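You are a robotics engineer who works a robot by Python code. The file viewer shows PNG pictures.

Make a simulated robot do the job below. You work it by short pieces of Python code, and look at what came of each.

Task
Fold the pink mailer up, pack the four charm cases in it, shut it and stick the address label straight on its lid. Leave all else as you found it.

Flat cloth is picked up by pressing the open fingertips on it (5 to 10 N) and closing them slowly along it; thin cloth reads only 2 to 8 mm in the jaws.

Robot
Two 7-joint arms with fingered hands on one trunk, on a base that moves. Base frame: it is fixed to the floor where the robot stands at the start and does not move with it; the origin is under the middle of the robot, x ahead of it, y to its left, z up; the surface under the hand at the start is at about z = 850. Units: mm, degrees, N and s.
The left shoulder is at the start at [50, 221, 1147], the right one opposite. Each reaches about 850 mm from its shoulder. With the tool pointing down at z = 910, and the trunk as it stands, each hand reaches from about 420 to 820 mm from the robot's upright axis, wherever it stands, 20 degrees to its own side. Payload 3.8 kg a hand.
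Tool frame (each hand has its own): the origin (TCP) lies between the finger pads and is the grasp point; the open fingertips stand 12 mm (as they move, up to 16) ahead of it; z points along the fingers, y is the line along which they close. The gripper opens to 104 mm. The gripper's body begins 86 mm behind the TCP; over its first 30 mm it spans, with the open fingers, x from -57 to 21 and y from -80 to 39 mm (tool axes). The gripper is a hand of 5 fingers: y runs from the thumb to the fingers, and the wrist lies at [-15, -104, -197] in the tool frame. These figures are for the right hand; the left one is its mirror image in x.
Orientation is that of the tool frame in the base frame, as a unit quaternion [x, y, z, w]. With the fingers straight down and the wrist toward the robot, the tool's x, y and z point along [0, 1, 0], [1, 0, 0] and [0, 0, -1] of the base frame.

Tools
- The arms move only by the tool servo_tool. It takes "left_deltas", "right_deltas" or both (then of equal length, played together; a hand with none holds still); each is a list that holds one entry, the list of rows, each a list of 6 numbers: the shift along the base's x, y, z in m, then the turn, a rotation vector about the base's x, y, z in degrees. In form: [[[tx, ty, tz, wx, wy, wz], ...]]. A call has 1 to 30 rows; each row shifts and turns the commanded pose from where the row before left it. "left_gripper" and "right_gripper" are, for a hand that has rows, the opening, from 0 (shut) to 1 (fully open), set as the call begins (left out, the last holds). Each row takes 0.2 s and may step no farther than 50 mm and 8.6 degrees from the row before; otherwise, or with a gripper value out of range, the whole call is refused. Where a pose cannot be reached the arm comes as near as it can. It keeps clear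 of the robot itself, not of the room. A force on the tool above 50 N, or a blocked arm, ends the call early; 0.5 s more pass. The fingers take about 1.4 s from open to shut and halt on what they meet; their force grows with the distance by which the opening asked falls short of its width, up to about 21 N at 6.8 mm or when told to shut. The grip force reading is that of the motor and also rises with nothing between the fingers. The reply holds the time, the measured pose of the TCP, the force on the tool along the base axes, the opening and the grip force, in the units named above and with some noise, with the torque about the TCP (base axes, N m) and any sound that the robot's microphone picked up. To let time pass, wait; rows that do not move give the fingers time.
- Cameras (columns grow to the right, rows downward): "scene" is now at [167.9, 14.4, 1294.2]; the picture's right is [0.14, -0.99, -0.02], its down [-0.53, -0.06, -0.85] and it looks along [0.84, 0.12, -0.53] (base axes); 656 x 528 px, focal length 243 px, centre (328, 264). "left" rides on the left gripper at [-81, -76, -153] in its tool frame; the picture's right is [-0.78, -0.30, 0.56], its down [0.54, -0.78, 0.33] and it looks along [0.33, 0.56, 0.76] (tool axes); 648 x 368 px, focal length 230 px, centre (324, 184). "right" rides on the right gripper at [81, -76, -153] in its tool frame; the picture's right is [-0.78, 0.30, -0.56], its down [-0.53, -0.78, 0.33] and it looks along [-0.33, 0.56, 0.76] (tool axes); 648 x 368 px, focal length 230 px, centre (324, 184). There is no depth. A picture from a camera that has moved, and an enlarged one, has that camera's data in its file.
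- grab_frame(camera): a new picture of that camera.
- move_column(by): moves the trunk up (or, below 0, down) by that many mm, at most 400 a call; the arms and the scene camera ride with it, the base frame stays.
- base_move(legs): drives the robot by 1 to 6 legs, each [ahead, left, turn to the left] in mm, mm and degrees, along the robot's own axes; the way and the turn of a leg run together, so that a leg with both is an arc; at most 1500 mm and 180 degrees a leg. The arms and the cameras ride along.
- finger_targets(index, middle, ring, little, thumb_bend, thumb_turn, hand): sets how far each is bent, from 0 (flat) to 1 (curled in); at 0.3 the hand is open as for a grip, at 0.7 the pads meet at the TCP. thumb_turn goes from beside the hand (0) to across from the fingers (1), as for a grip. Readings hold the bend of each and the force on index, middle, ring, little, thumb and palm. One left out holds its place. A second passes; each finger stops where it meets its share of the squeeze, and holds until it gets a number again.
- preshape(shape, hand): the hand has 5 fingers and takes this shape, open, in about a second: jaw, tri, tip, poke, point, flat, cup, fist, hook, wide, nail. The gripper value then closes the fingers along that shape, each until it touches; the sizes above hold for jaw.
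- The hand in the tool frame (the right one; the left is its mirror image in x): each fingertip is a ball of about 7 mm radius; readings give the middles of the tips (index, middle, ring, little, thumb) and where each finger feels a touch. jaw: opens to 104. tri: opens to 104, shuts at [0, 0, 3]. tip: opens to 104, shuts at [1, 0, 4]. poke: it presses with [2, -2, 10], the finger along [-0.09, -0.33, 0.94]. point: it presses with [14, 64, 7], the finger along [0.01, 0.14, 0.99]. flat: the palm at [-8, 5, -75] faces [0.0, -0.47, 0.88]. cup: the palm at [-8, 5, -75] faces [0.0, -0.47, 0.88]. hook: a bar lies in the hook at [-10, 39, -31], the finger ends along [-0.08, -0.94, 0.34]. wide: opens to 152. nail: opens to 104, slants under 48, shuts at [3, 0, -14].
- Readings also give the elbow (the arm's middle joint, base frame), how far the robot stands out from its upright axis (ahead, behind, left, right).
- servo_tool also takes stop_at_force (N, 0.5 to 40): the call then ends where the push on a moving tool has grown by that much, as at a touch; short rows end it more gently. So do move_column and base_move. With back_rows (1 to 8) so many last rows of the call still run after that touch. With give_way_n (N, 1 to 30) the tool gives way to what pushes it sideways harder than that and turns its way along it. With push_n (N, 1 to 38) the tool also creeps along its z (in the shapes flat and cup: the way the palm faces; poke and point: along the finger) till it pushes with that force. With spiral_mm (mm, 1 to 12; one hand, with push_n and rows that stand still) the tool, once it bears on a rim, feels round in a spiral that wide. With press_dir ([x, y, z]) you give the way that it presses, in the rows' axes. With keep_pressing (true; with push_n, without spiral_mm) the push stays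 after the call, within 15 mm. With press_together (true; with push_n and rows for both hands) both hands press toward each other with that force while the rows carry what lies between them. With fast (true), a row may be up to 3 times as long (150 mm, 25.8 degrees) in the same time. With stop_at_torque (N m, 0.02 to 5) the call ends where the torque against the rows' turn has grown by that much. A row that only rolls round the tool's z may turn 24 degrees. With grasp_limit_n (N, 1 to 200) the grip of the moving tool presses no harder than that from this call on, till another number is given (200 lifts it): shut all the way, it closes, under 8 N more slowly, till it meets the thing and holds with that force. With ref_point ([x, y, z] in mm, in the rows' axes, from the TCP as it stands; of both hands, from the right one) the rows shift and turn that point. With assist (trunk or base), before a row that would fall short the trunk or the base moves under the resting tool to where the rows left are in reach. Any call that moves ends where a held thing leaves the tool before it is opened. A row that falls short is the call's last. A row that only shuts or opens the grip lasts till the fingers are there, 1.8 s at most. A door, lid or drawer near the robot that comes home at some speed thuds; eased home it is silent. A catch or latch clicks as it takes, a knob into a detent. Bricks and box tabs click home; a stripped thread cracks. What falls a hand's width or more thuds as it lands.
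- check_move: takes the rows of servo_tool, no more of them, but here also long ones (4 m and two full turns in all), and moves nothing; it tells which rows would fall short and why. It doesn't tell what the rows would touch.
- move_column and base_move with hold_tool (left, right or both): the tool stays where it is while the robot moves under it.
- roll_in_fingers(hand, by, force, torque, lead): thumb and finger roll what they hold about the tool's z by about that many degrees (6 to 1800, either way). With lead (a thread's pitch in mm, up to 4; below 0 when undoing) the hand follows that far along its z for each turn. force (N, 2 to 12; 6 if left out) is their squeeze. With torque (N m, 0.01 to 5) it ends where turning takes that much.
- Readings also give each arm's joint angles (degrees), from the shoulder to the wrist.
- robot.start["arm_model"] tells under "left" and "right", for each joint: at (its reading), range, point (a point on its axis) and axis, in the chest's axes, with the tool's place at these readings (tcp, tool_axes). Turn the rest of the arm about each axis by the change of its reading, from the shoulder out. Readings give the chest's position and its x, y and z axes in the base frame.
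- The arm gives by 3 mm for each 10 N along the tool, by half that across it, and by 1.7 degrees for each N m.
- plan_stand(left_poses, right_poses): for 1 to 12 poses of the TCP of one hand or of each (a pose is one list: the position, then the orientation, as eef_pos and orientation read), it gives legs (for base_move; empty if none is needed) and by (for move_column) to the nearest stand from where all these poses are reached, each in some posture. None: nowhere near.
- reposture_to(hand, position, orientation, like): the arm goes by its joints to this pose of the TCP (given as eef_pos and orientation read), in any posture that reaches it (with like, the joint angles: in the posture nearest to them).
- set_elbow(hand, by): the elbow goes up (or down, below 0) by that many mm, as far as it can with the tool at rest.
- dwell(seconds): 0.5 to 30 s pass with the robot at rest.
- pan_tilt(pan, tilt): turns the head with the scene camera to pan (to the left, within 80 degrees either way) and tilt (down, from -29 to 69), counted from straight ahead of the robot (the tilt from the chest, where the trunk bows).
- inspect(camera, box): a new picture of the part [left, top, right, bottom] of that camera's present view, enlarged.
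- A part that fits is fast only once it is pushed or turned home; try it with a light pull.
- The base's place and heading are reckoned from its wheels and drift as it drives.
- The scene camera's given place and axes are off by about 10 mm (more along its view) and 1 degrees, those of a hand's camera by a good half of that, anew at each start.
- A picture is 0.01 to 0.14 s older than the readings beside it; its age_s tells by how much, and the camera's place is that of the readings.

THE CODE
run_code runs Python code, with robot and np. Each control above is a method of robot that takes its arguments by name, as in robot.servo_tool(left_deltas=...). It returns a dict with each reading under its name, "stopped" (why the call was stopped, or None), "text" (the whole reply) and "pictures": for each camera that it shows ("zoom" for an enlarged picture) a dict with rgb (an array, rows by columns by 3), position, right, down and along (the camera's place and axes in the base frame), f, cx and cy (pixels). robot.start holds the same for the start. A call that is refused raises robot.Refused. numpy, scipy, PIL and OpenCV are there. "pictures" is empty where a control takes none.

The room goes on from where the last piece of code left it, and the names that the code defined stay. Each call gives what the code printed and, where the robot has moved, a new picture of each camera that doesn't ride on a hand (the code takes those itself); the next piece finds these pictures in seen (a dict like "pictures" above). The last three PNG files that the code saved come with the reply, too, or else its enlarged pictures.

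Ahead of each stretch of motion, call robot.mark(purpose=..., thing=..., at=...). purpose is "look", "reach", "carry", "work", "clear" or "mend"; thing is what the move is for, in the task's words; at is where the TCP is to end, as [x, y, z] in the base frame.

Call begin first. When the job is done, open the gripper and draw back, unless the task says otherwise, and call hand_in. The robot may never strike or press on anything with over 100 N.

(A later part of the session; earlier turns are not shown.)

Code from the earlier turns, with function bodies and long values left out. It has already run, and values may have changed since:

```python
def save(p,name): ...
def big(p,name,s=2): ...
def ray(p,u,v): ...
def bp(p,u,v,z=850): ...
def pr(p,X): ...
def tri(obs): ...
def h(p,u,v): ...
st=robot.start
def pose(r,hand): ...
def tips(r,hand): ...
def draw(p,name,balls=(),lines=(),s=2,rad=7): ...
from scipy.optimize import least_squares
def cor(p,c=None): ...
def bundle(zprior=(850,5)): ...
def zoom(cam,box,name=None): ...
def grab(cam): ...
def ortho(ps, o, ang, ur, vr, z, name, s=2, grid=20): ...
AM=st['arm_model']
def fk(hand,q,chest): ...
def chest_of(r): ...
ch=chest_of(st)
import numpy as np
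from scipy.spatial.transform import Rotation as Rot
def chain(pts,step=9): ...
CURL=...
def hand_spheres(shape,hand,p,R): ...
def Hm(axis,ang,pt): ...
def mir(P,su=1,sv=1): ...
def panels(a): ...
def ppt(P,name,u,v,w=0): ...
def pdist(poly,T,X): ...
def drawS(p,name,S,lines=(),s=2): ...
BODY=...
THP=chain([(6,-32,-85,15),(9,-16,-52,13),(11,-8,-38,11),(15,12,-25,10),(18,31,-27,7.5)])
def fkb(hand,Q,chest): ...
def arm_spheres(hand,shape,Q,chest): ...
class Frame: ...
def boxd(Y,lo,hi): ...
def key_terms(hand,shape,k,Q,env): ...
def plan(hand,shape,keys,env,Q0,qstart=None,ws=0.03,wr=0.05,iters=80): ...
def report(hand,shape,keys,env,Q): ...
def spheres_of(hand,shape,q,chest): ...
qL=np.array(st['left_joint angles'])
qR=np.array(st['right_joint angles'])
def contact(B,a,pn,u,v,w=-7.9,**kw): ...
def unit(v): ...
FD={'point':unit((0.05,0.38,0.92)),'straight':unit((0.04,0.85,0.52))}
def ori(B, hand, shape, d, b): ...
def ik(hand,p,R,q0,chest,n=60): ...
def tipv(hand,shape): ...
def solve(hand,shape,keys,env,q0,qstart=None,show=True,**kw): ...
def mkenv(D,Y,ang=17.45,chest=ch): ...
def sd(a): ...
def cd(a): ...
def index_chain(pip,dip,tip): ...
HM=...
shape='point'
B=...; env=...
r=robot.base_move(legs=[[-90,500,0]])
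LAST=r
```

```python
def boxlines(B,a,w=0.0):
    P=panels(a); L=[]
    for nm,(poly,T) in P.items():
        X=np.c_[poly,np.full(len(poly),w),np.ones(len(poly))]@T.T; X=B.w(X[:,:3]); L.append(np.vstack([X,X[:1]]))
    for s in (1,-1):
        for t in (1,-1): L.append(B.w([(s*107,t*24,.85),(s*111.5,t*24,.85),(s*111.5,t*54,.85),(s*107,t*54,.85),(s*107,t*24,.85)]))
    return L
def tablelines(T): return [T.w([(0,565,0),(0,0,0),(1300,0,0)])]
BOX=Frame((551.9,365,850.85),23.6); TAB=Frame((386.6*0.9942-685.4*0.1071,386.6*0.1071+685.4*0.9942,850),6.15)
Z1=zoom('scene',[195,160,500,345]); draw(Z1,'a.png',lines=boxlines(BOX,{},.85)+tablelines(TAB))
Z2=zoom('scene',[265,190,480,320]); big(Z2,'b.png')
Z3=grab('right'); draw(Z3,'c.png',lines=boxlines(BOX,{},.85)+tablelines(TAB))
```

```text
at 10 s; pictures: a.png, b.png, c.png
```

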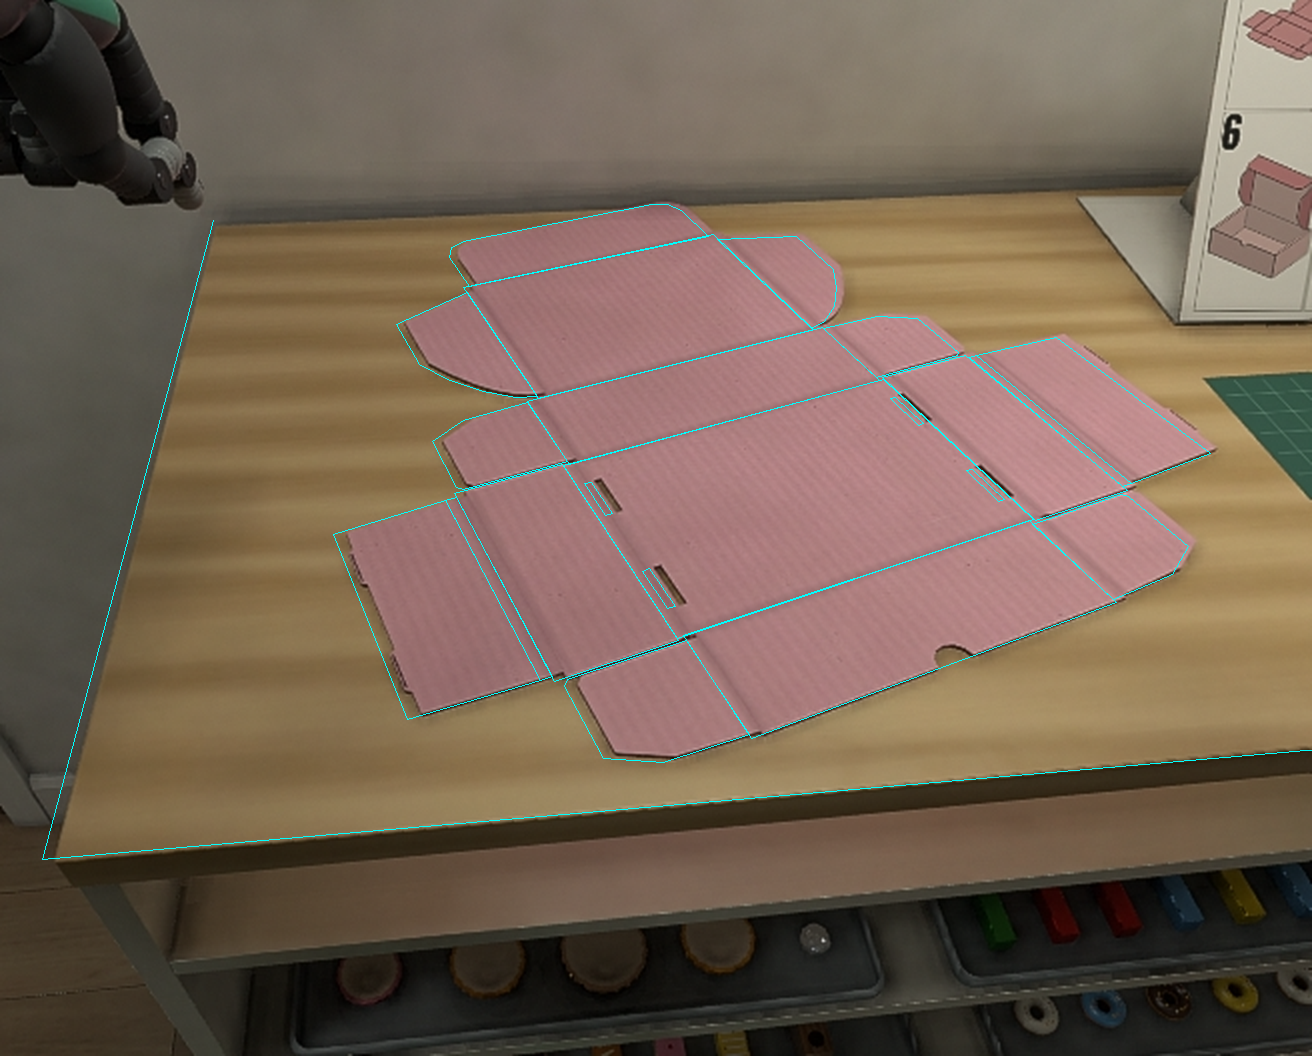

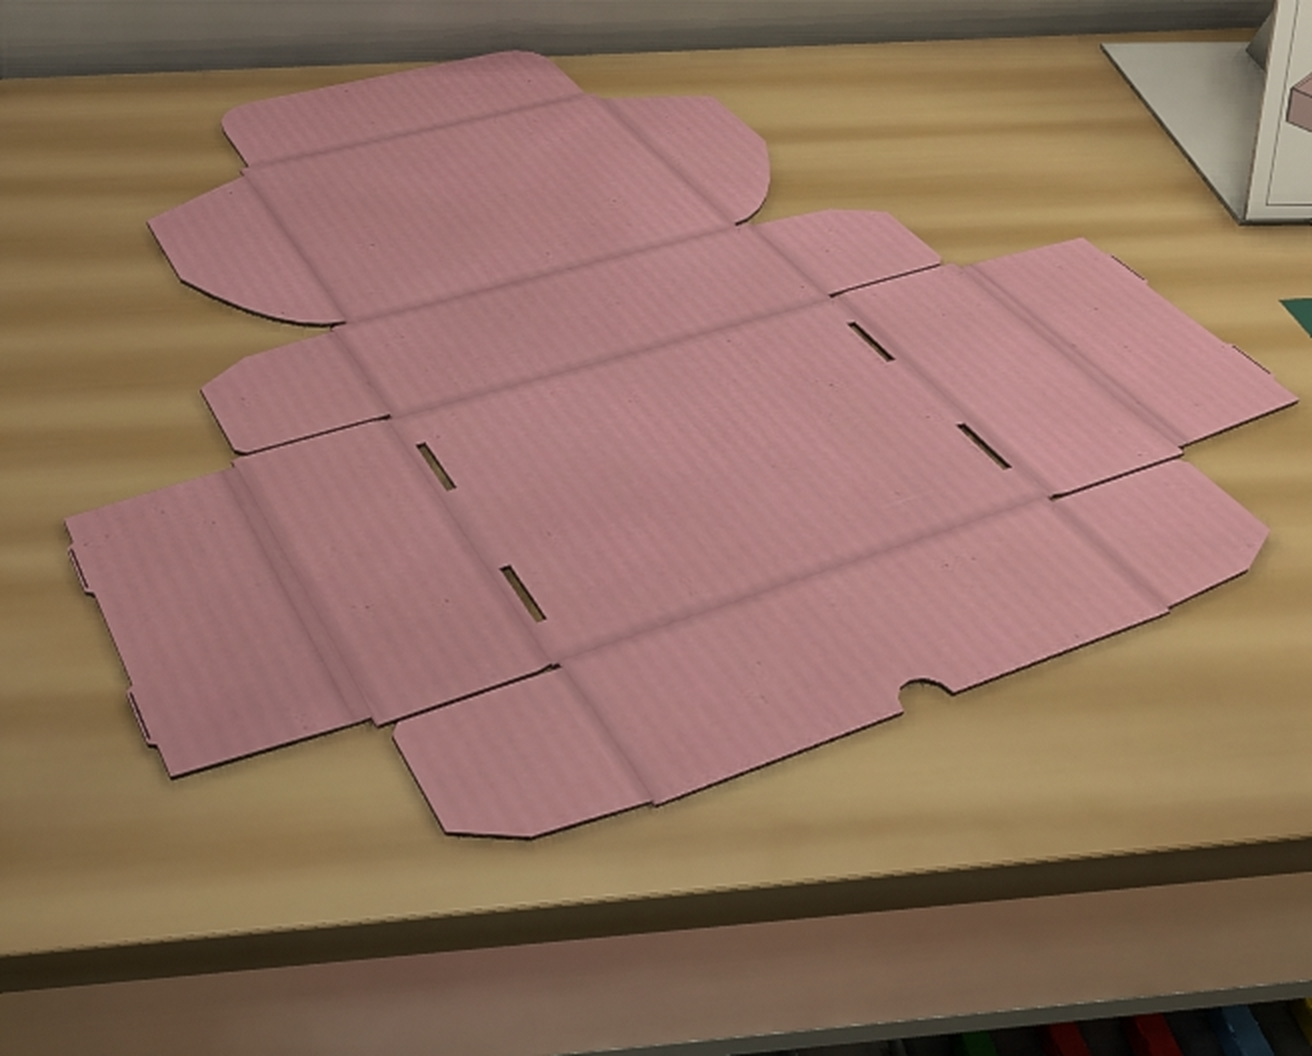

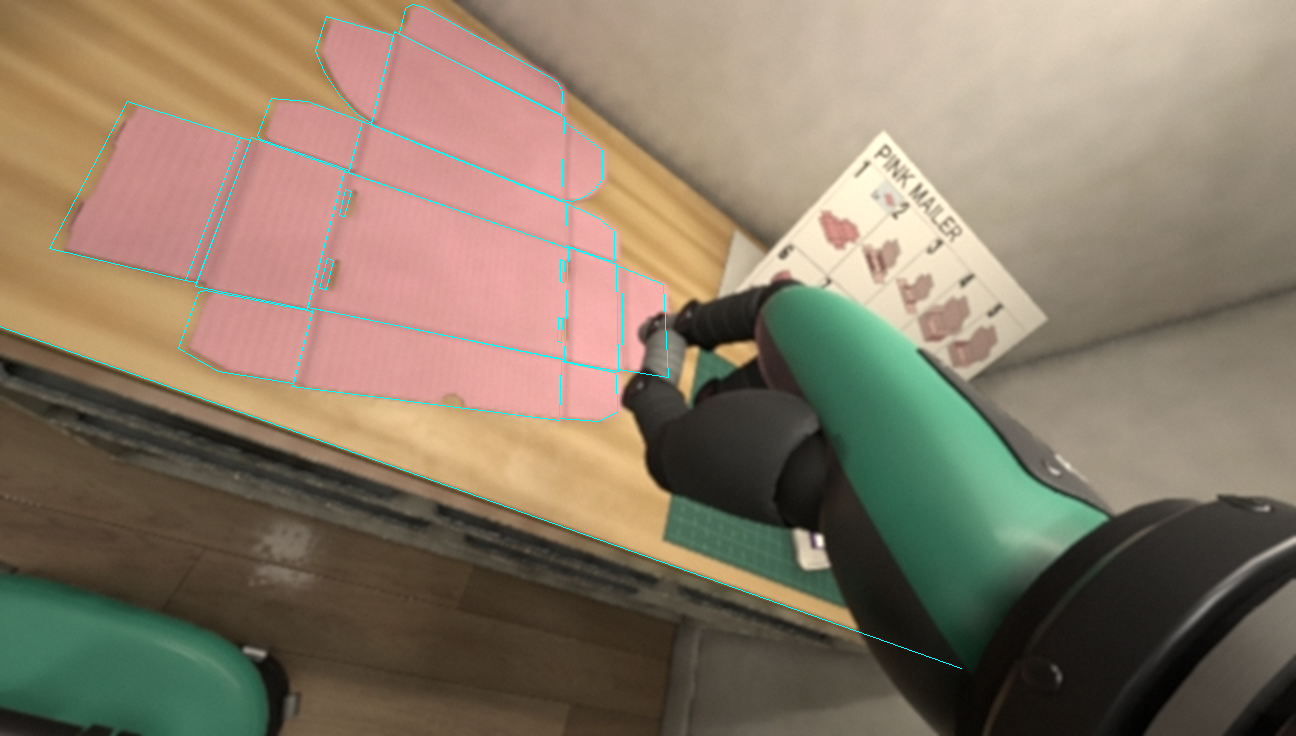

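```python
def fitbox(B,a,obs,free=(),pose=True,show=True,zfree=False):
    # obs: (picture,px,py in the 2x picture,panel,u,v,w)
    free=list(free)
    def un(x):
        Bn=Frame((B.o[0]+x[0],B.o[1]+x[1],B.o[2]+x[3]),B.ang+x[2]); return Bn,{**a,**dict(zip(free,x[4:]))}
    def res(x):
        Bn,an=un(x);P=panels(an);r=[]
        for p,px,py,pn,u,v,w in obs:
            X=Bn.w(ppt(P,pn,u,v,w)); r+=list((pr(p,X)-[px/2,py/2])*((X-p['position'])@p['along'])/p['f'])
        return np.r_[r,x[:3]*(0.01 if pose else 100),x[3]*(0.02 if zfree else 100),(x[4:]-x0[4:])*0.003]
    x0=np.r_[0,0,0,0,[a.get(k,0) for k in free]].astype(float); s=least_squares(res,x0,loss='soft_l1'); Bn,an=un(s.x)
    if show: print('box',Bn.o,round(Bn.ang,2),{k:round(float(an[k]),1) for k in free},'res',np.linalg.norm(s.fun[:2*len(obs)].reshape(-1,2),axis=1))
    return Bn,an
obs=[(Z2,421,444,'base',-109.2,54,.85),(Z2,451,488,'base',-109.2,24,.85),(Z2,506,567,'base',-109.2,-24,.85),(Z2,541,619,'base',-109.2,-54,.85),(Z2,852,323,'base',109.2,54,.85),(Z2,890,359,'base',109.2,24,.85),(Z2,962,424,'base',109.2,-24,.85),(Z2,1008,467,'base',109.2,-54,.85),
(Z2,172,776,'iL',-258.5,-69,.85),(Z2,64,521,'iL',-258.5,69,.85),(Z2,1298,400,'iR',258.5,-69,.85),(Z2,1082,238,'iR',258.5,69,.85),(Z2,147,222,'fL',-164,260,.85),(Z2,711,96,'fR',164,260,.85),(Z2,656,804,'F',-112.5,-143,.85),(Z2,1170,610,'F',112.5,-143,.85)]
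B_=fitbox(BOX,{},obs,zfree=True)
BOX,_=fitbox(BOX,{},obs)
c=bp(Z1,57/2,861/2,850);c2=bp(Z1,1312/2,752/2,850);c3=bp(Z1,217/2,225/2,850); print(c,c2,c3,TAB.o,np.degrees(np.arctan2(*(c-c2)[[1,0]]))-90,np.degrees(np.arctan2(*(c3-c)[[1,0]])))
TAB=Frame((c[0],c[1],850),6.1)
from scipy.spatial.transform import Slerp
from scipy.interpolate import CubicSpline,PchipInterpolator
from scipy.spatial.transform import RotationSpline
def cur(hand):
    p,R=pose(LAST,hand); return p,R.as_matrix()
def tipnow(hand,i=0): return tips(LAST,hand)[i]
def path(T,Rs,pt,step=30,rstep=6,n=None,ease=True):
    # smooth path through tip points T and orientations Rs -> TCP poses, one for each row
    T=np.array(T,float);Rr=Rot.from_matrix(np.array(Rs)); step=np.broadcast_to(step,len(T)-1)
    tc=T-Rr.apply(pt)
    d=np.maximum(np.maximum(np.linalg.norm(np.diff(T,axis=0),axis=1)/step,np.linalg.norm(np.diff(tc,axis=0),axis=1)/34),np.degrees((Rr[1:]*Rr[:-1].inv()).magnitude())/rstep)+1e-3
    s=np.r_[0,np.cumsum(d)]; f=PchipInterpolator(s,T); g=Slerp(s,Rr)
    n=n or int(np.ceil(s[-1]+(1.5 if ease else 0)))
    w=np.ones(n)
    if ease and n>=4: w[0]=w[-1]=0.45; w[1]=w[-2]=0.85
    u=np.minimum(np.cumsum(w)/w.sum()*s[-1],s[-1]); R=g(u); return [(t-r.apply(pt),r.as_matrix()) for t,r in zip(f(u),R)]
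def rows(p0,R0,ps):
    out=[]
    for p,R in ps:
        out.append(list((p-p0)/1000)+list(np.degrees(Rot.from_matrix(R@R0.T).as_rotvec()))); p0,R0=p,R
    return [[float(x) for x in r] for r in out]
def brief(r,hands=('left','right')):
    print('t',r['t'],'stopped',r['stopped'],[ (k,r[k]) for k in r if 'sound' in k or 'short' in k or 'hear' in k or 'touch' in k])
    for hd in hands:
        print(' ',hd,'tip(box)',BOX.l(tips(r,hd)[0]),'F',r[hd+'_contact_force'],'ff',r[hd+'_finger forces'],'w',r[hd+'_width'],'q',np.round(r[hd+'_joint angles']).astype(int).tolist())
    known=set(st.keys())
    ex=[l for l in r['text'].split('\n') if l.split(':')[0] not in known]
    if ex: print('  extra:',ex)
def run(left=None,right=None,check=False,quiet=False,**kw):
    global LAST
    D={}
    n=max(len(x) for x in (left,right) if x)
    for hd,ps in (('left',left),('right',right)):
        if ps: D[hd]=rows(*cur(hd),ps)+[[0.]*6]*(n-len(ps))
    if check:
        m=int(np.ceil(n/30)); out={}
        for hd,ps in (('left',left),('right',right)):
            if ps:
                ps=list(ps)+[ps[-1]]*(n-len(ps)); idx=list(range(m-1,n,m)); idx+=[n-1] if idx[-1]!=n-1 else []; out[hd+'_deltas']=[rows(*cur(hd),[ps[i] for i in idx])]
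        print('rows',n,'max step',{hd:(round(np.linalg.norm(np.array(d)[:,:3],axis=1).max()*1000,1),round(np.linalg.norm(np.array(d)[:,3:],axis=1).max(),1)) for hd,d in D.items()})
        print([l for l in robot.check_move(**out)['text'].split('\n') if 'fingertips' not in l]); return
    m=int(np.ceil(n/30)); sz=int(np.ceil(n/m))
    for i in range(0,n,sz):
        LAST=robot.servo_tool(**{hd+'_deltas':[d[i:i+sz]] for hd,d in D.items()},**kw)
        if not quiet: brief(LAST)
        if LAST['stopped']: break
    return LAST
def sweep(hand,shape,ps,env,a=None,q0=None,**kw):
    # clearances along a row path
    q=np.array(LAST[hand+'_joint angles'] if q0 is None else q0,float); worst={}; qs=[]
    for i,(p,R) in enumerate(ps):
        q,e=ik(hand,p,R,q,env['chest'],n=14); qs.append(q)
        an=a(i) if callable(a) else a
        _,_,clr,_=key_terms(hand,shape,dict(P=panels(an),**kw),q[None],env); clr['-ikerr']=-e
        for k,v in clr.items():
            if v<worst.get(k,(1e9,))[0]: worst[k]=(round(float(v),1),i)
    print(hand,'sweep',len(ps),sorted(worst.items(),key=lambda x:x[1])[:6],'q end',np.round(q).astype(int).tolist()); return qs
def envnow(**kw): return dict(chest=chest_of(LAST),box=BOX,table=TAB,**kw)
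def qnow(hand): return np.array(LAST[hand+'_joint angles'],float)
def RofQ(hand,Q): return list(fkb(hand,np.array(Q),chest_of(LAST))[1])
TL=np.array([-12.7,60.2,2.2]);TR=np.array([13.3,59.5,3.0])
BF=Frame(TAB.w((179,121,0.85)),BOX.ang); print('goal',BF.o,'shift',BF.o-BOX.o)
env=envnow(); env['box']=BF
hk=lambda a,nm: contact(BF,a,'base',25,-30,7.9,name=nm,ws=30,R=ori(BF,'right','point',(-.15,.5,-1),(-.15,1,1)))
QH=solve('right','point',[hk(dict(B=120),'B120'),hk(dict(B=90),'up')],env,qnow('right'))
RH=RofQ('right',QH)[0]
pR=path([tipnow('right'),BOX.w((25,-30,100))+[-30,-10,0],BOX.w((25,-30,20))],[cur('right')[1],RH,RH],TR,step=[32,25])
env['other']=spheres_of('right','point',QH[0],env['chest'])
keys=[contact(BF,dict(B=a),'fL',-130,230,name='B%d'%a,ramp=0.06,wR=0.15,R=ori(BF,'left','point',(cd(y),sd(y),z),(0,1,-0.4))) for a,y,z in ((0,28,.12),(15,22,.2),(30,12,.2),(50,2,.15),(70,-6,.05),(90,-10,0),(120,-10,-0.1))]
QL=solve('left','point',keys,env,[60,30,-40,50,90,-40,50]); RL0=RofQ('left',QL)[0]
pL=path([tipnow('left'),BF.w((-205,205,75))],[cur('left')[1],RL0],TL,step=30,rstep=6.5)
pR=path([tipnow('right'),BOX.w((25,-30,100))+[-30,-10,0],BOX.w((25,-30,20))],[cur('right')[1],RH,RH],TR,step=[32,25],n=len(pL))
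sweep('left','point',pL,envnow(),{});sweep('right','point',pR,envnow(),{})
run(pL,pR,check=True)
```

```text
box [554.9 358.8 851.5] 23.78 {} res [0.1 0.5 0.3 0.4 0.5 0.8 0.8 0.6 0.4 1.7 1.  0.8 0.9 0.3 0.8 0.2]
box [555.5 358.6 850.9] 23.78 {} res [0.2 0.6 0.2 0.4 0.7 0.9 1.  0.8 0.4 1.6 0.7 1.  0.8 0.5 0.8 0.2]
[310.2 716.4 850. ] [372.  144.4 850. ] [865.4 778.6 850. ] [311.  722.8 850. ] 6.171723904497412 6.392622683094165
goal [449.5 551.3 850.9] shift [-106.   192.7   -0. ]
right point cost 0.0
B120     [58, 42, -67, 119, -142, 65, -141] tip [25, -30, 8] z [-0.02, 0.08, -1.0] y [-0.17, 0.98, 0.09] base:13 table:15 F:20
up       [58, 42, -67, 119, -142, 65, -141] tip [25, -30, 8] z [-0.02, 0.08, -1.0] y [-0.17, 0.98, 0.09] base:13 table:15 F:20
left point cost 58.3
B0       [30, 47, -32, 73, 146, -28, 28] tip [-130, 230, -8] z [0.98, 0.0, 0.22] y [0.13, 0.81, -0.57] fL:-2 iL:10 eBL:11
B15      [25, 40, -18, 75, 139, -33, 21] tip [-130, 227, 33] z [0.97, -0.05, 0.26] y [0.16, 0.9, -0.41] fL:-2 eBL:9 iL:13
B30      [26, 44, -20, 76, 146, -39, 17] tip [-130, 213, 71] z [0.94, -0.16, 0.29] y [0.27, 0.89, -0.36] fL:-1 eBL:11 lid:19
B50      [26, 48, -16, 80, 141, -49, 22] tip [-130, 180, 114] z [0.91, -0.33, 0.24] y [0.4, 0.86, -0.31] fL:-1 lid:19 eBL:25
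B70      [19, 47, -3, 91, 125, -55, 35] tip [-130, 135, 144] z [0.89, -0.42, 0.15] y [0.45, 0.84, -0.31] fL:-1 lid:19 eBL:43
B90      [19, 45, 1, 92, 125, -70, 39] tip [-130, 82, 156] z [0.79, -0.59, 0.17] y [0.61, 0.71, -0.36] fL:0 lid:19 tuck:57
B120     [0, 43, 14, 115, 114, -66, 49] tip [-130, 3, 139] z [0.82, -0.57, 0.04] y [0.54, 0.73, -0.42] fL:2 lid:19 tuck:57
left sweep 20 [('-ikerr', (-0.0, 19)), ('table', (100.8, 19)), ('iL', (174.3, 7)), ('tL', (209.3, 3)), ('eBL', (210.1, 5)), ('sL', (212.5, 3))] q end [12, 38, 9, 91, 104, -47, 60]
right sweep 20 [('-ikerr', (-20.4, 12)), ('base', (14.9, 19)), ('table', (29.5, 19)), ('F', (34.8, 19)), ('eFR', (55.9, 19)), ('sR', (57.2, 19))] q end [75, 61, -76, 97, -104, 44, -172]
rows 20 max step {'left': (np.float64(9.2), np.float64(6.2)), 'right': (np.float64(19.6), np.float64(2.8))}
['right hand would fall short: row 19 (row 19: joint 7 at its end (1 is at the shoulder); short by 10.0 mm and 0.0 degrees; another posture of the arm reaches the last pose; with assist the robot looks for a place from which the rows are in reach)']
at 10 s; pictures: scene
```

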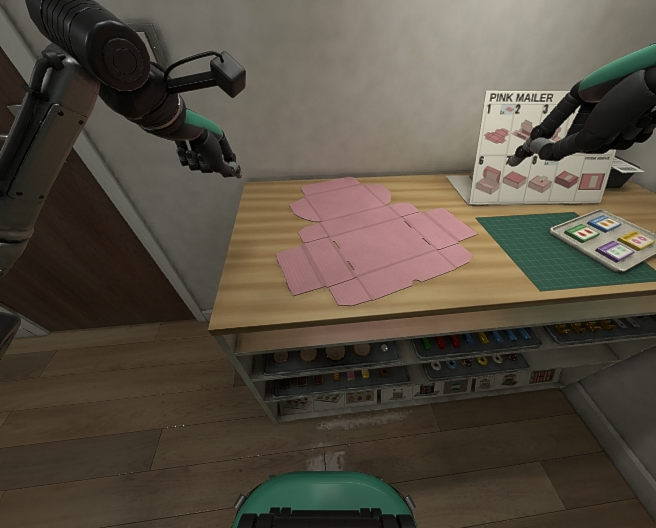

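```python
env=envnow()
ks=[contact(B_,{},'base',25,-30,w,name=nm,ws=1,R=RH,wR=3,box=B_) for B_,w,nm in ((BOX,90,'hover'),(BOX,8,'start'),(BF,8,'end'))]
QR=solve('right','point',ks,env,qL)
hov=BOX.w((25,-30,90))-RH@TR
print(hov,Rot.from_matrix(RH).as_quat())
for s in np.linspace(0,1,9):
    q=qnow('right')*(1-s)+QR[0]*s; S=spheres_of('right','point',q,env['chest']); print(round(s,2),S[-1,:3],(S[:,2]-S[:,3]).min())
```

```text
right point cost 2.7
hover    [44, 38, -18, 100, 56, -80, -8] tip [25, -30, 90] z [-0.02, 0.08, -1.0] y [-0.17, 0.98, 0.09] F:92 base:95 table:97
start    [36, 36, -19, 97, 53, -70, -13] tip [25, -30, 8] z [-0.02, 0.08, -1.0] y [-0.17, 0.98, 0.09] base:13 table:15 F:20
end      [31, 23, -37, 119, 26, -79, 15] tip [25, -30, 8] z [-0.02, 0.08, -1.0] y [-0.17, 0.98, 0.09] base:13 table:15 F:20
[495.9 279.7 938.6] [0.5 0.9 0.  0. ]
0.0 [ 404.3  258.1 1132.1] 1063.7593913956157
0.12 [ 393.7  388.8 1162.9] 1048.3856643999436
0.25 [ 373.6  461.1 1251.3] 1031.8083058018917
0.38 [ 392.   453.1 1352.7] 1014.2618498373704
0.5 [ 463.5  385.2 1402.6] 995.9942013763659
0.62 [ 559.1  306.1 1359.4] 977.2630181765219
0.75 [ 626.2  262.7 1230.8] 958.3319634064223
0.88 [ 621.9  274.3 1069.3] 939.4668828610128
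1.0 [538.2 323.7 940.9] 920.9319621870898
at 10 s; pictures: none, as the robot has not moved
```

```python
robot.mark(purpose='reach',thing='pink mailer',at=[float(x) for x in hov])
try:
    LAST=robot.reposture_to(hand='right',position=[float(x) for x in hov],orientation=[float(x) for x in Rot.from_matrix(RH).as_quat()],like=[float(x) for x in QR[0]]); brief(LAST)
except robot.Refused as e: print('refused',e)
```

```text
t 15.5 stopped None []
  left tip(box) [-296.1  101.7  193.7] F [-0.3, 0.0, -0.7] ff [0.0, 0.0, 0.1, 0.0, 0.0, 0.0] w 0.1 q [65, 37, -32, 108, 43, -104, 37]
  right tip(box) [ 25.  -30.7  90.3] F [0.8, 0.1, 0.2] ff [0.0, 0.1, 0.0, 0.0, 0.0, 0.1] w 0.1 q [45, 38, -18, 100, 57, -80, -9]
at 16 s; pictures: scene
```

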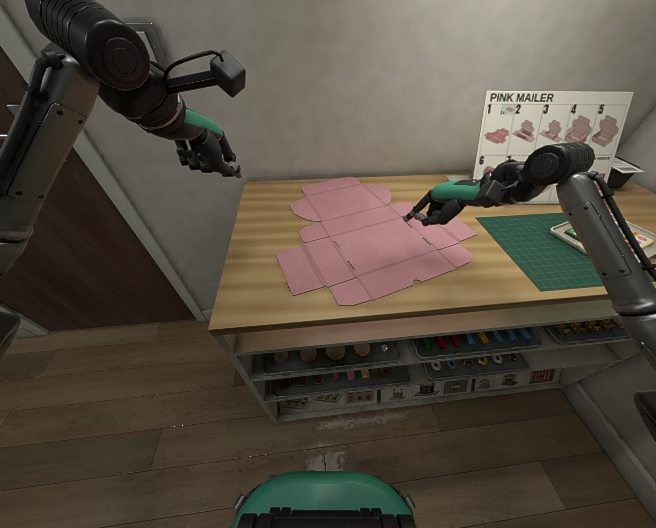

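```python
def mark(purpose,thing,at): robot.mark(purpose=purpose,thing=thing,at=[float(round(x,1)) for x in at])
pL=path([tipnow('left'),BF.w((-205,205,75))],[cur('left')[1],RL0],TL,step=30,rstep=7.5)
pR=path([tipnow('right'),BOX.w((25,-30,18))],[cur('right')[1],RH],TR,n=len(pL))
run(pL,pR,check=True)
mark('reach','pink mailer',pR[-1][0])
run(pL,pR)
pR=path([tipnow('right'),BOX.w((25,-30,0))],[cur('right')[1],RH],TR,step=2,ease=False)
run(right=pR,stop_at_force=3)
print(LAST['text'])
```

```text
rows 17 max step {'left': (np.float64(10.9), np.float64(7.3)), 'right': (np.float64(4.6), np.float64(0.0))}
['every row is in reach']
t 19.6 stopped None []
  left tip(box) [-424.8  185.5   72.4] F [-0.1, 1.2, -0.2] ff [0.0, 0.0, 0.1, 0.1, 0.0, 0.0] w 0.1 q [19, 17, 25, 91, 81, -67, 61]
  right tip(box) [ 25.  -30.1  17.5] F [-1.5, 0.0, -0.2] ff [0.1, 0.0, 0.0, 0.0, 0.0, 0.0] w 0.1 q [37, 37, -19, 97, 54, -71, -12]
  extra: ["left joints allow a turn about the tool's z of: [110.0, -100.0]", "right joints allow a turn about the tool's z of: [150.0, -120.0]"]
t 21.7 stopped stopped in row 8 (right hand): the force on the tool changed by as much as was asked; the commanded pose now lies on the row's line, as far along as the tool got []
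  left tip(box) [-424.7  185.7   72.2] F [0.2, 1.9, -0.4] ff [0.0, 0.0, 0.0, 0.0, 0.0, 0.1] w 0.1 q [19, 17, 25, 91, 81, -67, 61]
  right tip(box) [ 24.2 -26.7  12.2] F [-0.1, -0.3, 0.4] ff [0.0, 0.0, 0.0, 0.0, 0.1, 0.0] w 96.0 q [36, 37, -19, 96, 54, -69, -13]
  extra: ["right joints allow a turn about the tool's z of: [160.0, -110.0]", "stopped in row 8 (right hand): the force on the tool changed by as much as was asked; the commanded pose now lies on the row's line, as far along as the tool got"]
t: 21.7
left_eef_pos: [499.7, 806.5, 947.0]
left_orientation: [-0.164, -0.604, 0.607, -0.49]
left_contact_force: [0.2, 1.9, -0.4]
left_torque: [0.02, -0.01, -0.02]
left_width: 0.1
left_grasp_force: 0.0
left_shape: point
left_bend: [0.28, 1.0, 1.0, 1.0, 0.98, 0.87]
left_finger forces: [0.0, 0.0, 0.0, 0.0, 0.0, 0.1]
left_fingertips: [[-12.7, 60.2, 2.2], [9.8, -6.9, -56.7], [25.4, -10.0, -62.3], [36.8, -10.1, -67.8], [-17.9, 31.3, -27.0]]
left_joint angles: [19.1, 16.6, 25.3, 90.8, 81.1, -66.8, 60.8]
left_elbow: [43.7, 812.6, 878.8]
right_eef_pos: [496.3, 279.3, 855.1]
right_orientation: [0.472, 0.881, 0.039, 0.019]
right_contact_force: [-0.1, -0.3, 0.4]
right_torque: [0.01, -0.04, -0.01]
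right_width: 96.0
right_grasp_force: 0.1
right_shape: point
right_bend: [0.28, 1.0, 1.0, 1.0, 0.99, 0.87]
right_finger forces: [0.0, 0.0, 0.0, 0.0, 0.1, 0.0]
right_fingertips: [[14.0, 63.3, -2.4], [-11.0, -7.0, -58.3], [-25.0, -9.2, -63.0], [-36.9, -9.5, -67.9], [17.0, 31.5, -27.0]]
right_joint angles: [36.2, 36.9, -19.4, 96.5, 53.9, -69.3, -13.0]
right_elbow: [101.2, 107.5, 948.8]
right joints allow a turn about the tool's z of: [160.0, -110.0]
trunk travel left (down, up): [-225.0, 232.0]
robot x, y, heading: [-85.4, 496.6, -0.0]
stands out: [652.0, 348.0, 521.0, 465.0]
chest position: [-74.1, 496.6, 1152.1]
chest axes: [[0.9899, -0.0018, -0.1416], [0.0018, 1.0, -0.0001], [0.1416, -0.0001, 0.9899]]
head pan, tilt: [0.1, 38.0]
stopped in row 8 (right hand): the force on the tool changed by as much as was asked; the commanded pose now lies on the row's line, as far along as the tool got
at 22 s; pictures: scene
```

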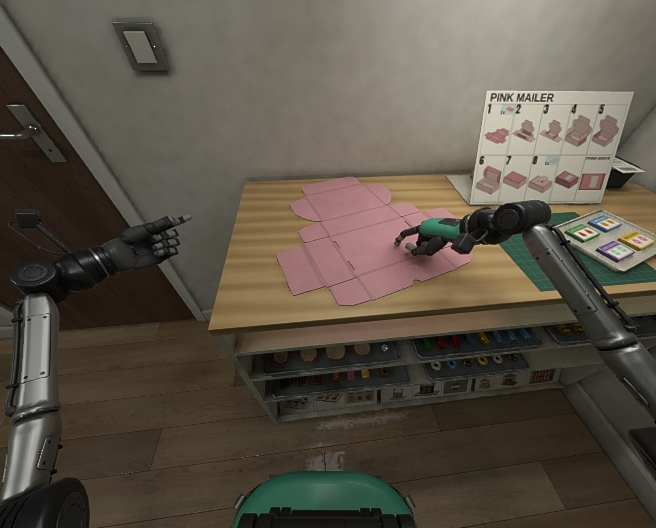

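```python
mark('work','pink mailer',cur('right')[0])
LAST=robot.servo_tool(right_deltas=[[[0.]*6]*4],push_n=6,press_dir=[0,0,-1],keep_pressing=True); brief(LAST,['right']); print(LAST['right_fingertips'][0],LAST['right_eef_pos'])
Z1=zoom('scene',[370,200,470,280]); draw(Z1,'a.png',tips(LAST,'right'),lines=boxlines(BOX,{},.85))
Z3=zoom('right',[200,80,440,280]); draw(Z3,'b.png',tips(LAST,'right')[:1],lines=boxlines(BOX,{},.85))
```

```text
t 22.9 stopped None [('right_touch', [[13.6, 63.0, 4.0], None, None, None, None])]
  right tip(box) [ 23.8 -27.    7.5] F [-0.2, -0.8, 4.4] ff [5.2, 0.0, 0.1, 0.0, 0.1, 0.0] w 0.0 q [36, 37, -19, 96, 54, -68, -14]
  extra: ['left_mean force: [-0.09, 0.02, 0.04]', 'right_mean force: [-0.3, -0.07, 2.85]', 'right_still pressing with: 6', 'right_touch: [[13.6, 63.0, 4.0], -, -, -, -]', "right joints allow a turn about the tool's z of: [200.0, -110.0]"]
[14.3, 63.7, -1.0] [495.7, 279.0, 851.0]
at 23 s; pictures: scene, a.png, b.png
```

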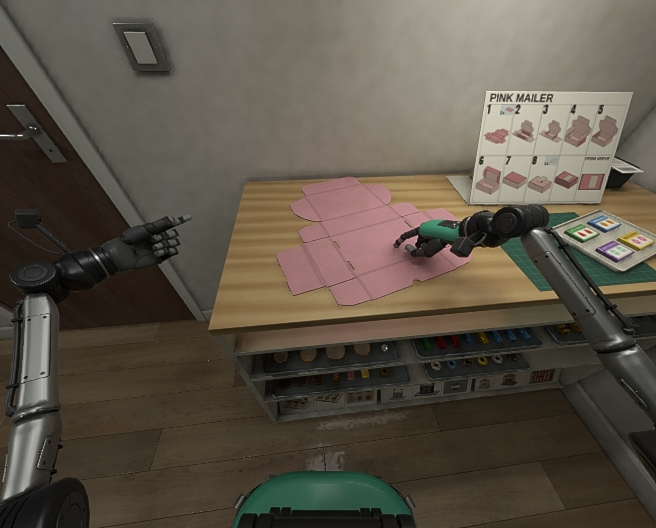

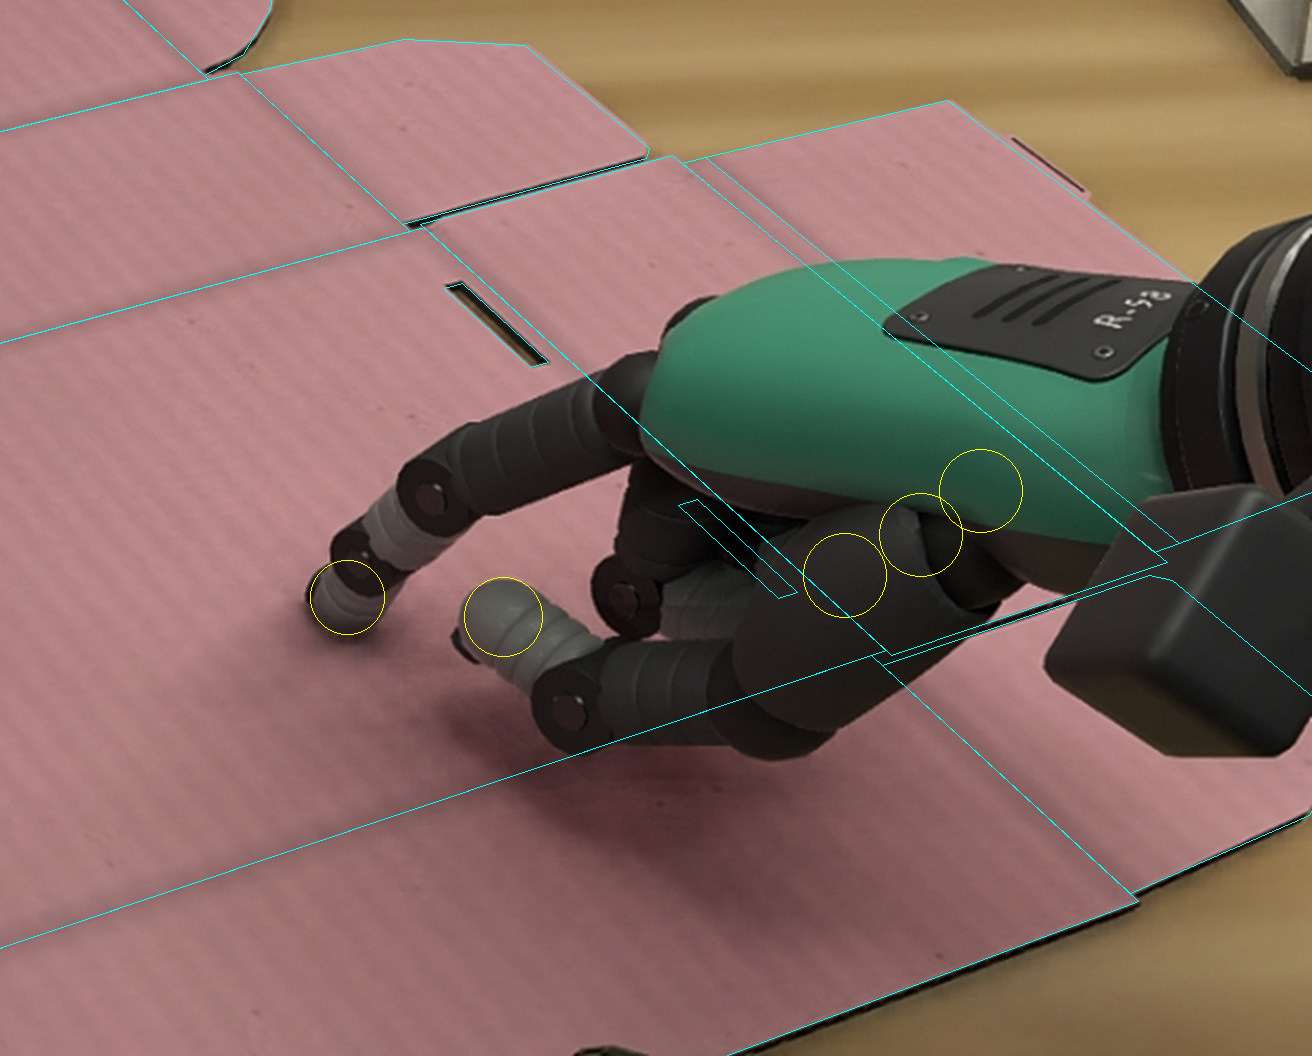

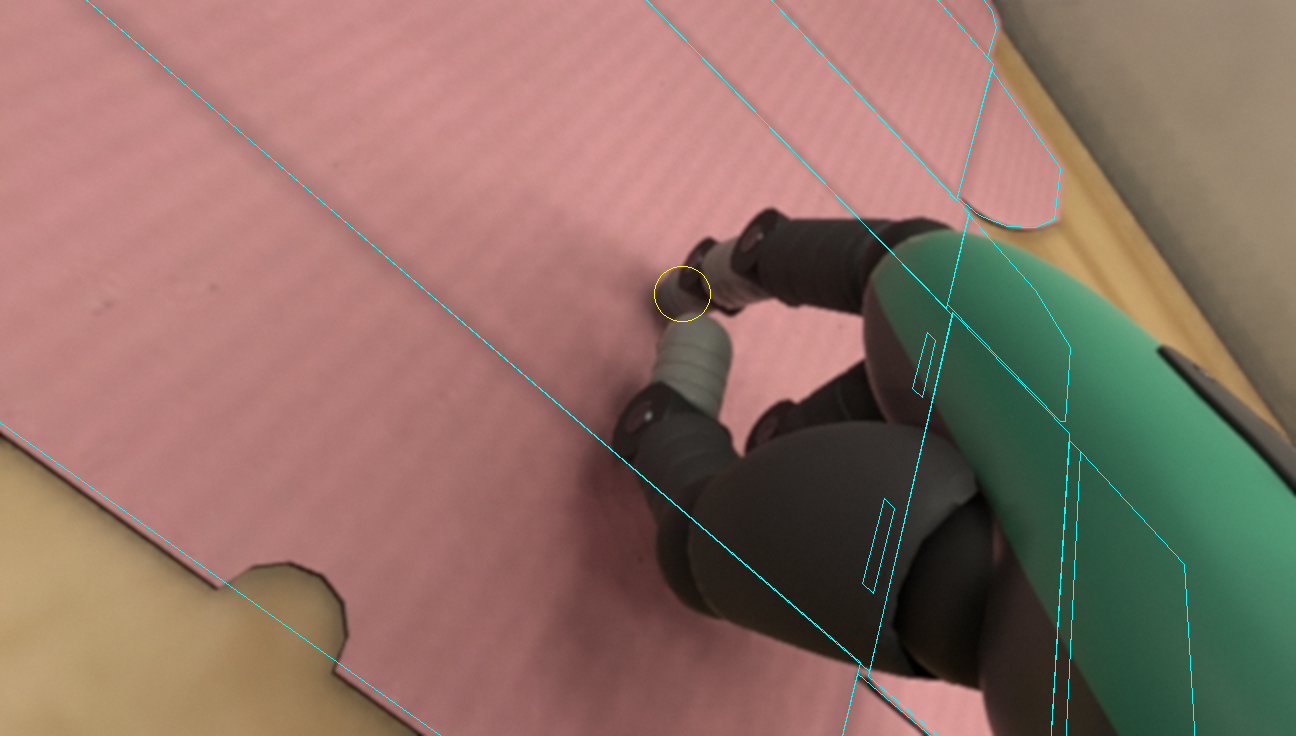

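```python
p0,R0_=cur('right'); sh=BF.o-BOX.o
pR=path([p0,p0+sh],[R0_,R0_],np.zeros(3),step=14)
run(right=pR,check=True)
mark('carry','pink mailer',pR[-1][0])
run(right=pR,push_n=6,press_dir=[0,0,-1],keep_pressing=True)
print(LAST['right_fingertips'][0])
Z1=zoom('scene',[130,170,430,390]); draw(Z1,'a.png',tips(LAST,'right')[:1],lines=boxlines(BF,{},.85)+tablelines(TAB))
```

```text
rows 18 max step {'right': (np.float64(13.2), np.float64(0.0))}
['every row is in reach']
t 27.1 stopped None [('right_touch', [[13.2, 62.4, 4.7], None, None, None, None])]
  left tip(box) [-423.4  186.6   73.4] F [-0.1, -0.3, 0.8] ff [0.1, 0.0, 0.1, 0.0, 0.1, 0.0] w 0.1 q [19, 17, 25, 91, 81, -67, 61]
  right tip(box) [-193.1  -45.1    6.6] F [0.1, -2.4, 6.6] ff [6.6, 0.0, 0.0, 0.0, 0.0, 0.1] w 0.0 q [30, 24, -36, 119, 25, -77, 15]
  extra: ['right_still pressing with: 6', 'right_touch: [[13.2, 62.4, 4.7], -, -, -, -]', "right joints allow a turn about the tool's z of: [80.0, -200.0]"]
[13.5, 62.9, 0.6]
at 27 s; pictures: scene, a.png
```

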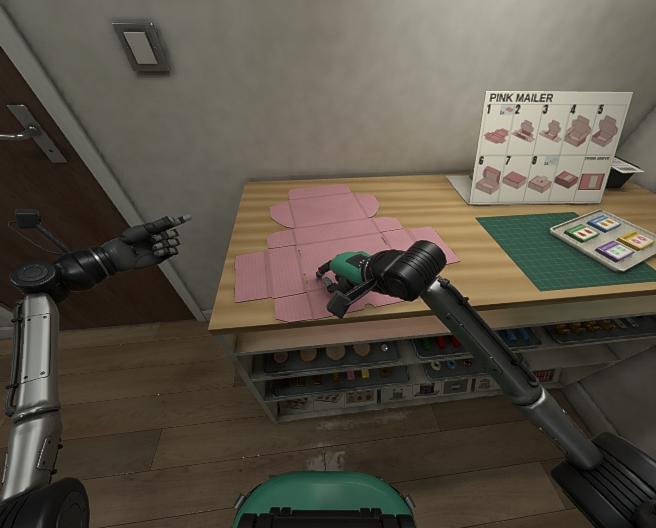

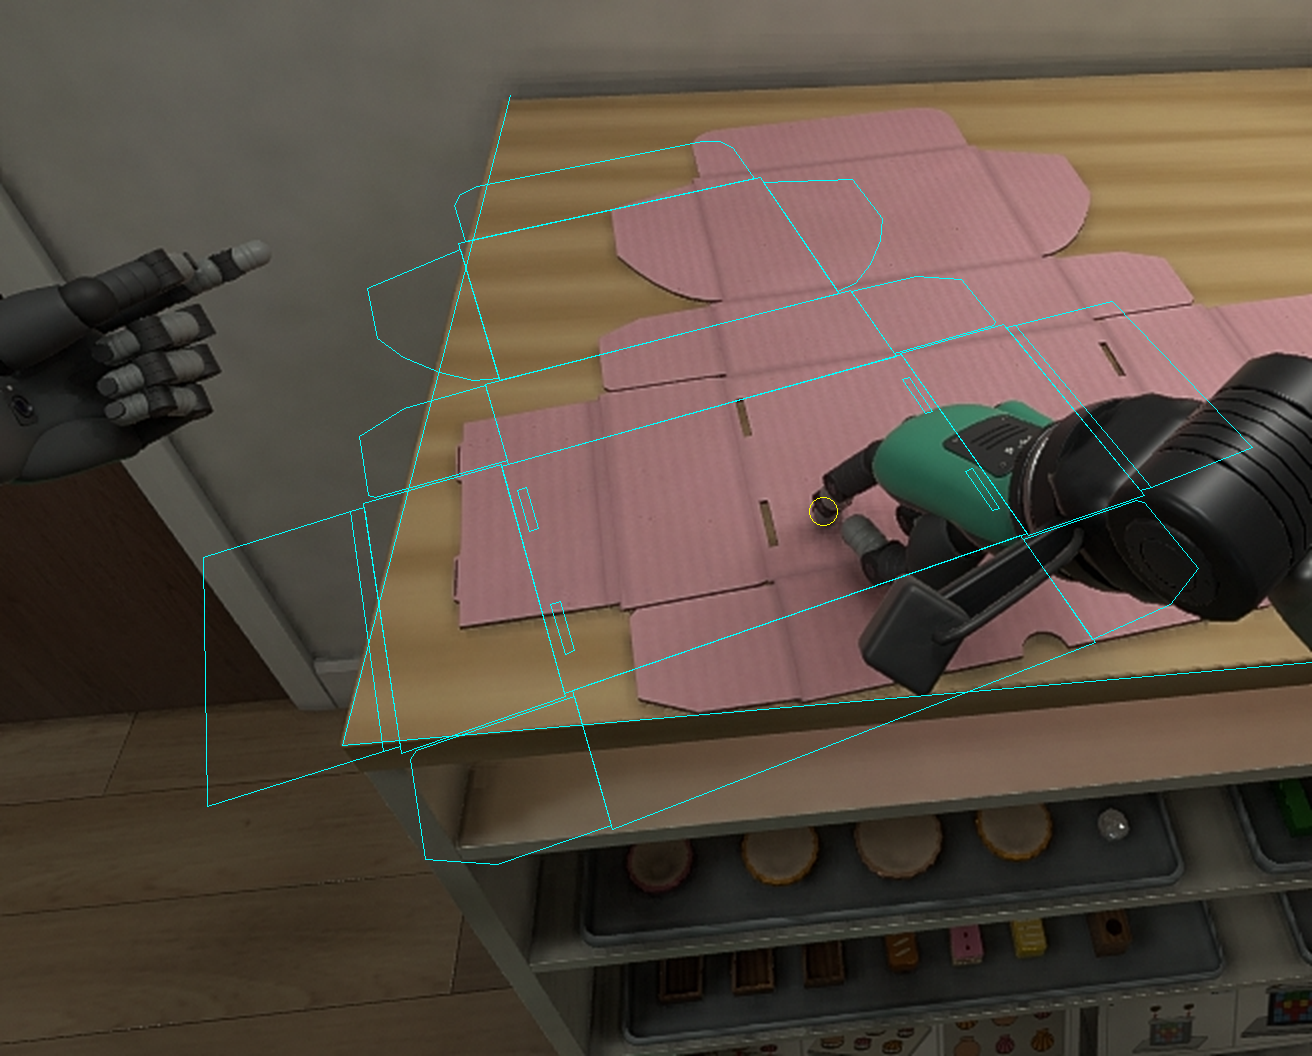

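```python
obs=[(Z1,740,401,'base',-109.2,54,.85),(Z1,749,435,'base',-109.2,24,.85),(Z1,764,501,'base',-109.2,-24,.85),(Z1,774,545,'base',-109.2,-54,.85),(Z1,1103,343,'base',109.2,54,.85),(Z1,1122,375,'base',109.2,24,.85),
(Z1,460,627,'iL',-258.5,-69,.85),(Z1,464,423,'iL',-258.5,69,.85),(Z1,612,210,'fL',-164,260,.85),(Z1,1064,155,'fR',164,260,.85),(Z1,802,701,'F',-112.5,-143,.85)]
B1=BOX
BOX,_=fitbox(BOX,{},obs); print(TAB.l(BOX.o),BOX.ang-TAB.ang,'moved',BOX.o-B1.o,'tip',BOX.l(tipnow('right')))
Z2=zoom('scene',[295,245,355,305]); draw(Z2,'a.png',tips(LAST,'right')[:1],lines=boxlines(BOX,{},.85))
Z3=zoom('left',[200,80,440,280]); draw(Z3,'b.png',lines=boxlines(BOX,{},.85))
```

```text
box [498.  448.  850.9] 13.82 {} res [1.1 0.6 0.3 0.2 0.5 0.7 0.1 0.4 0.1 0.9 0.8]
[286.9 158.3   0.9] 7.718190050807772 moved [-57.5  89.4   0. ] tip [-81.9 -43.3   6.6]
at 27 s; pictures: a.png, b.png
```

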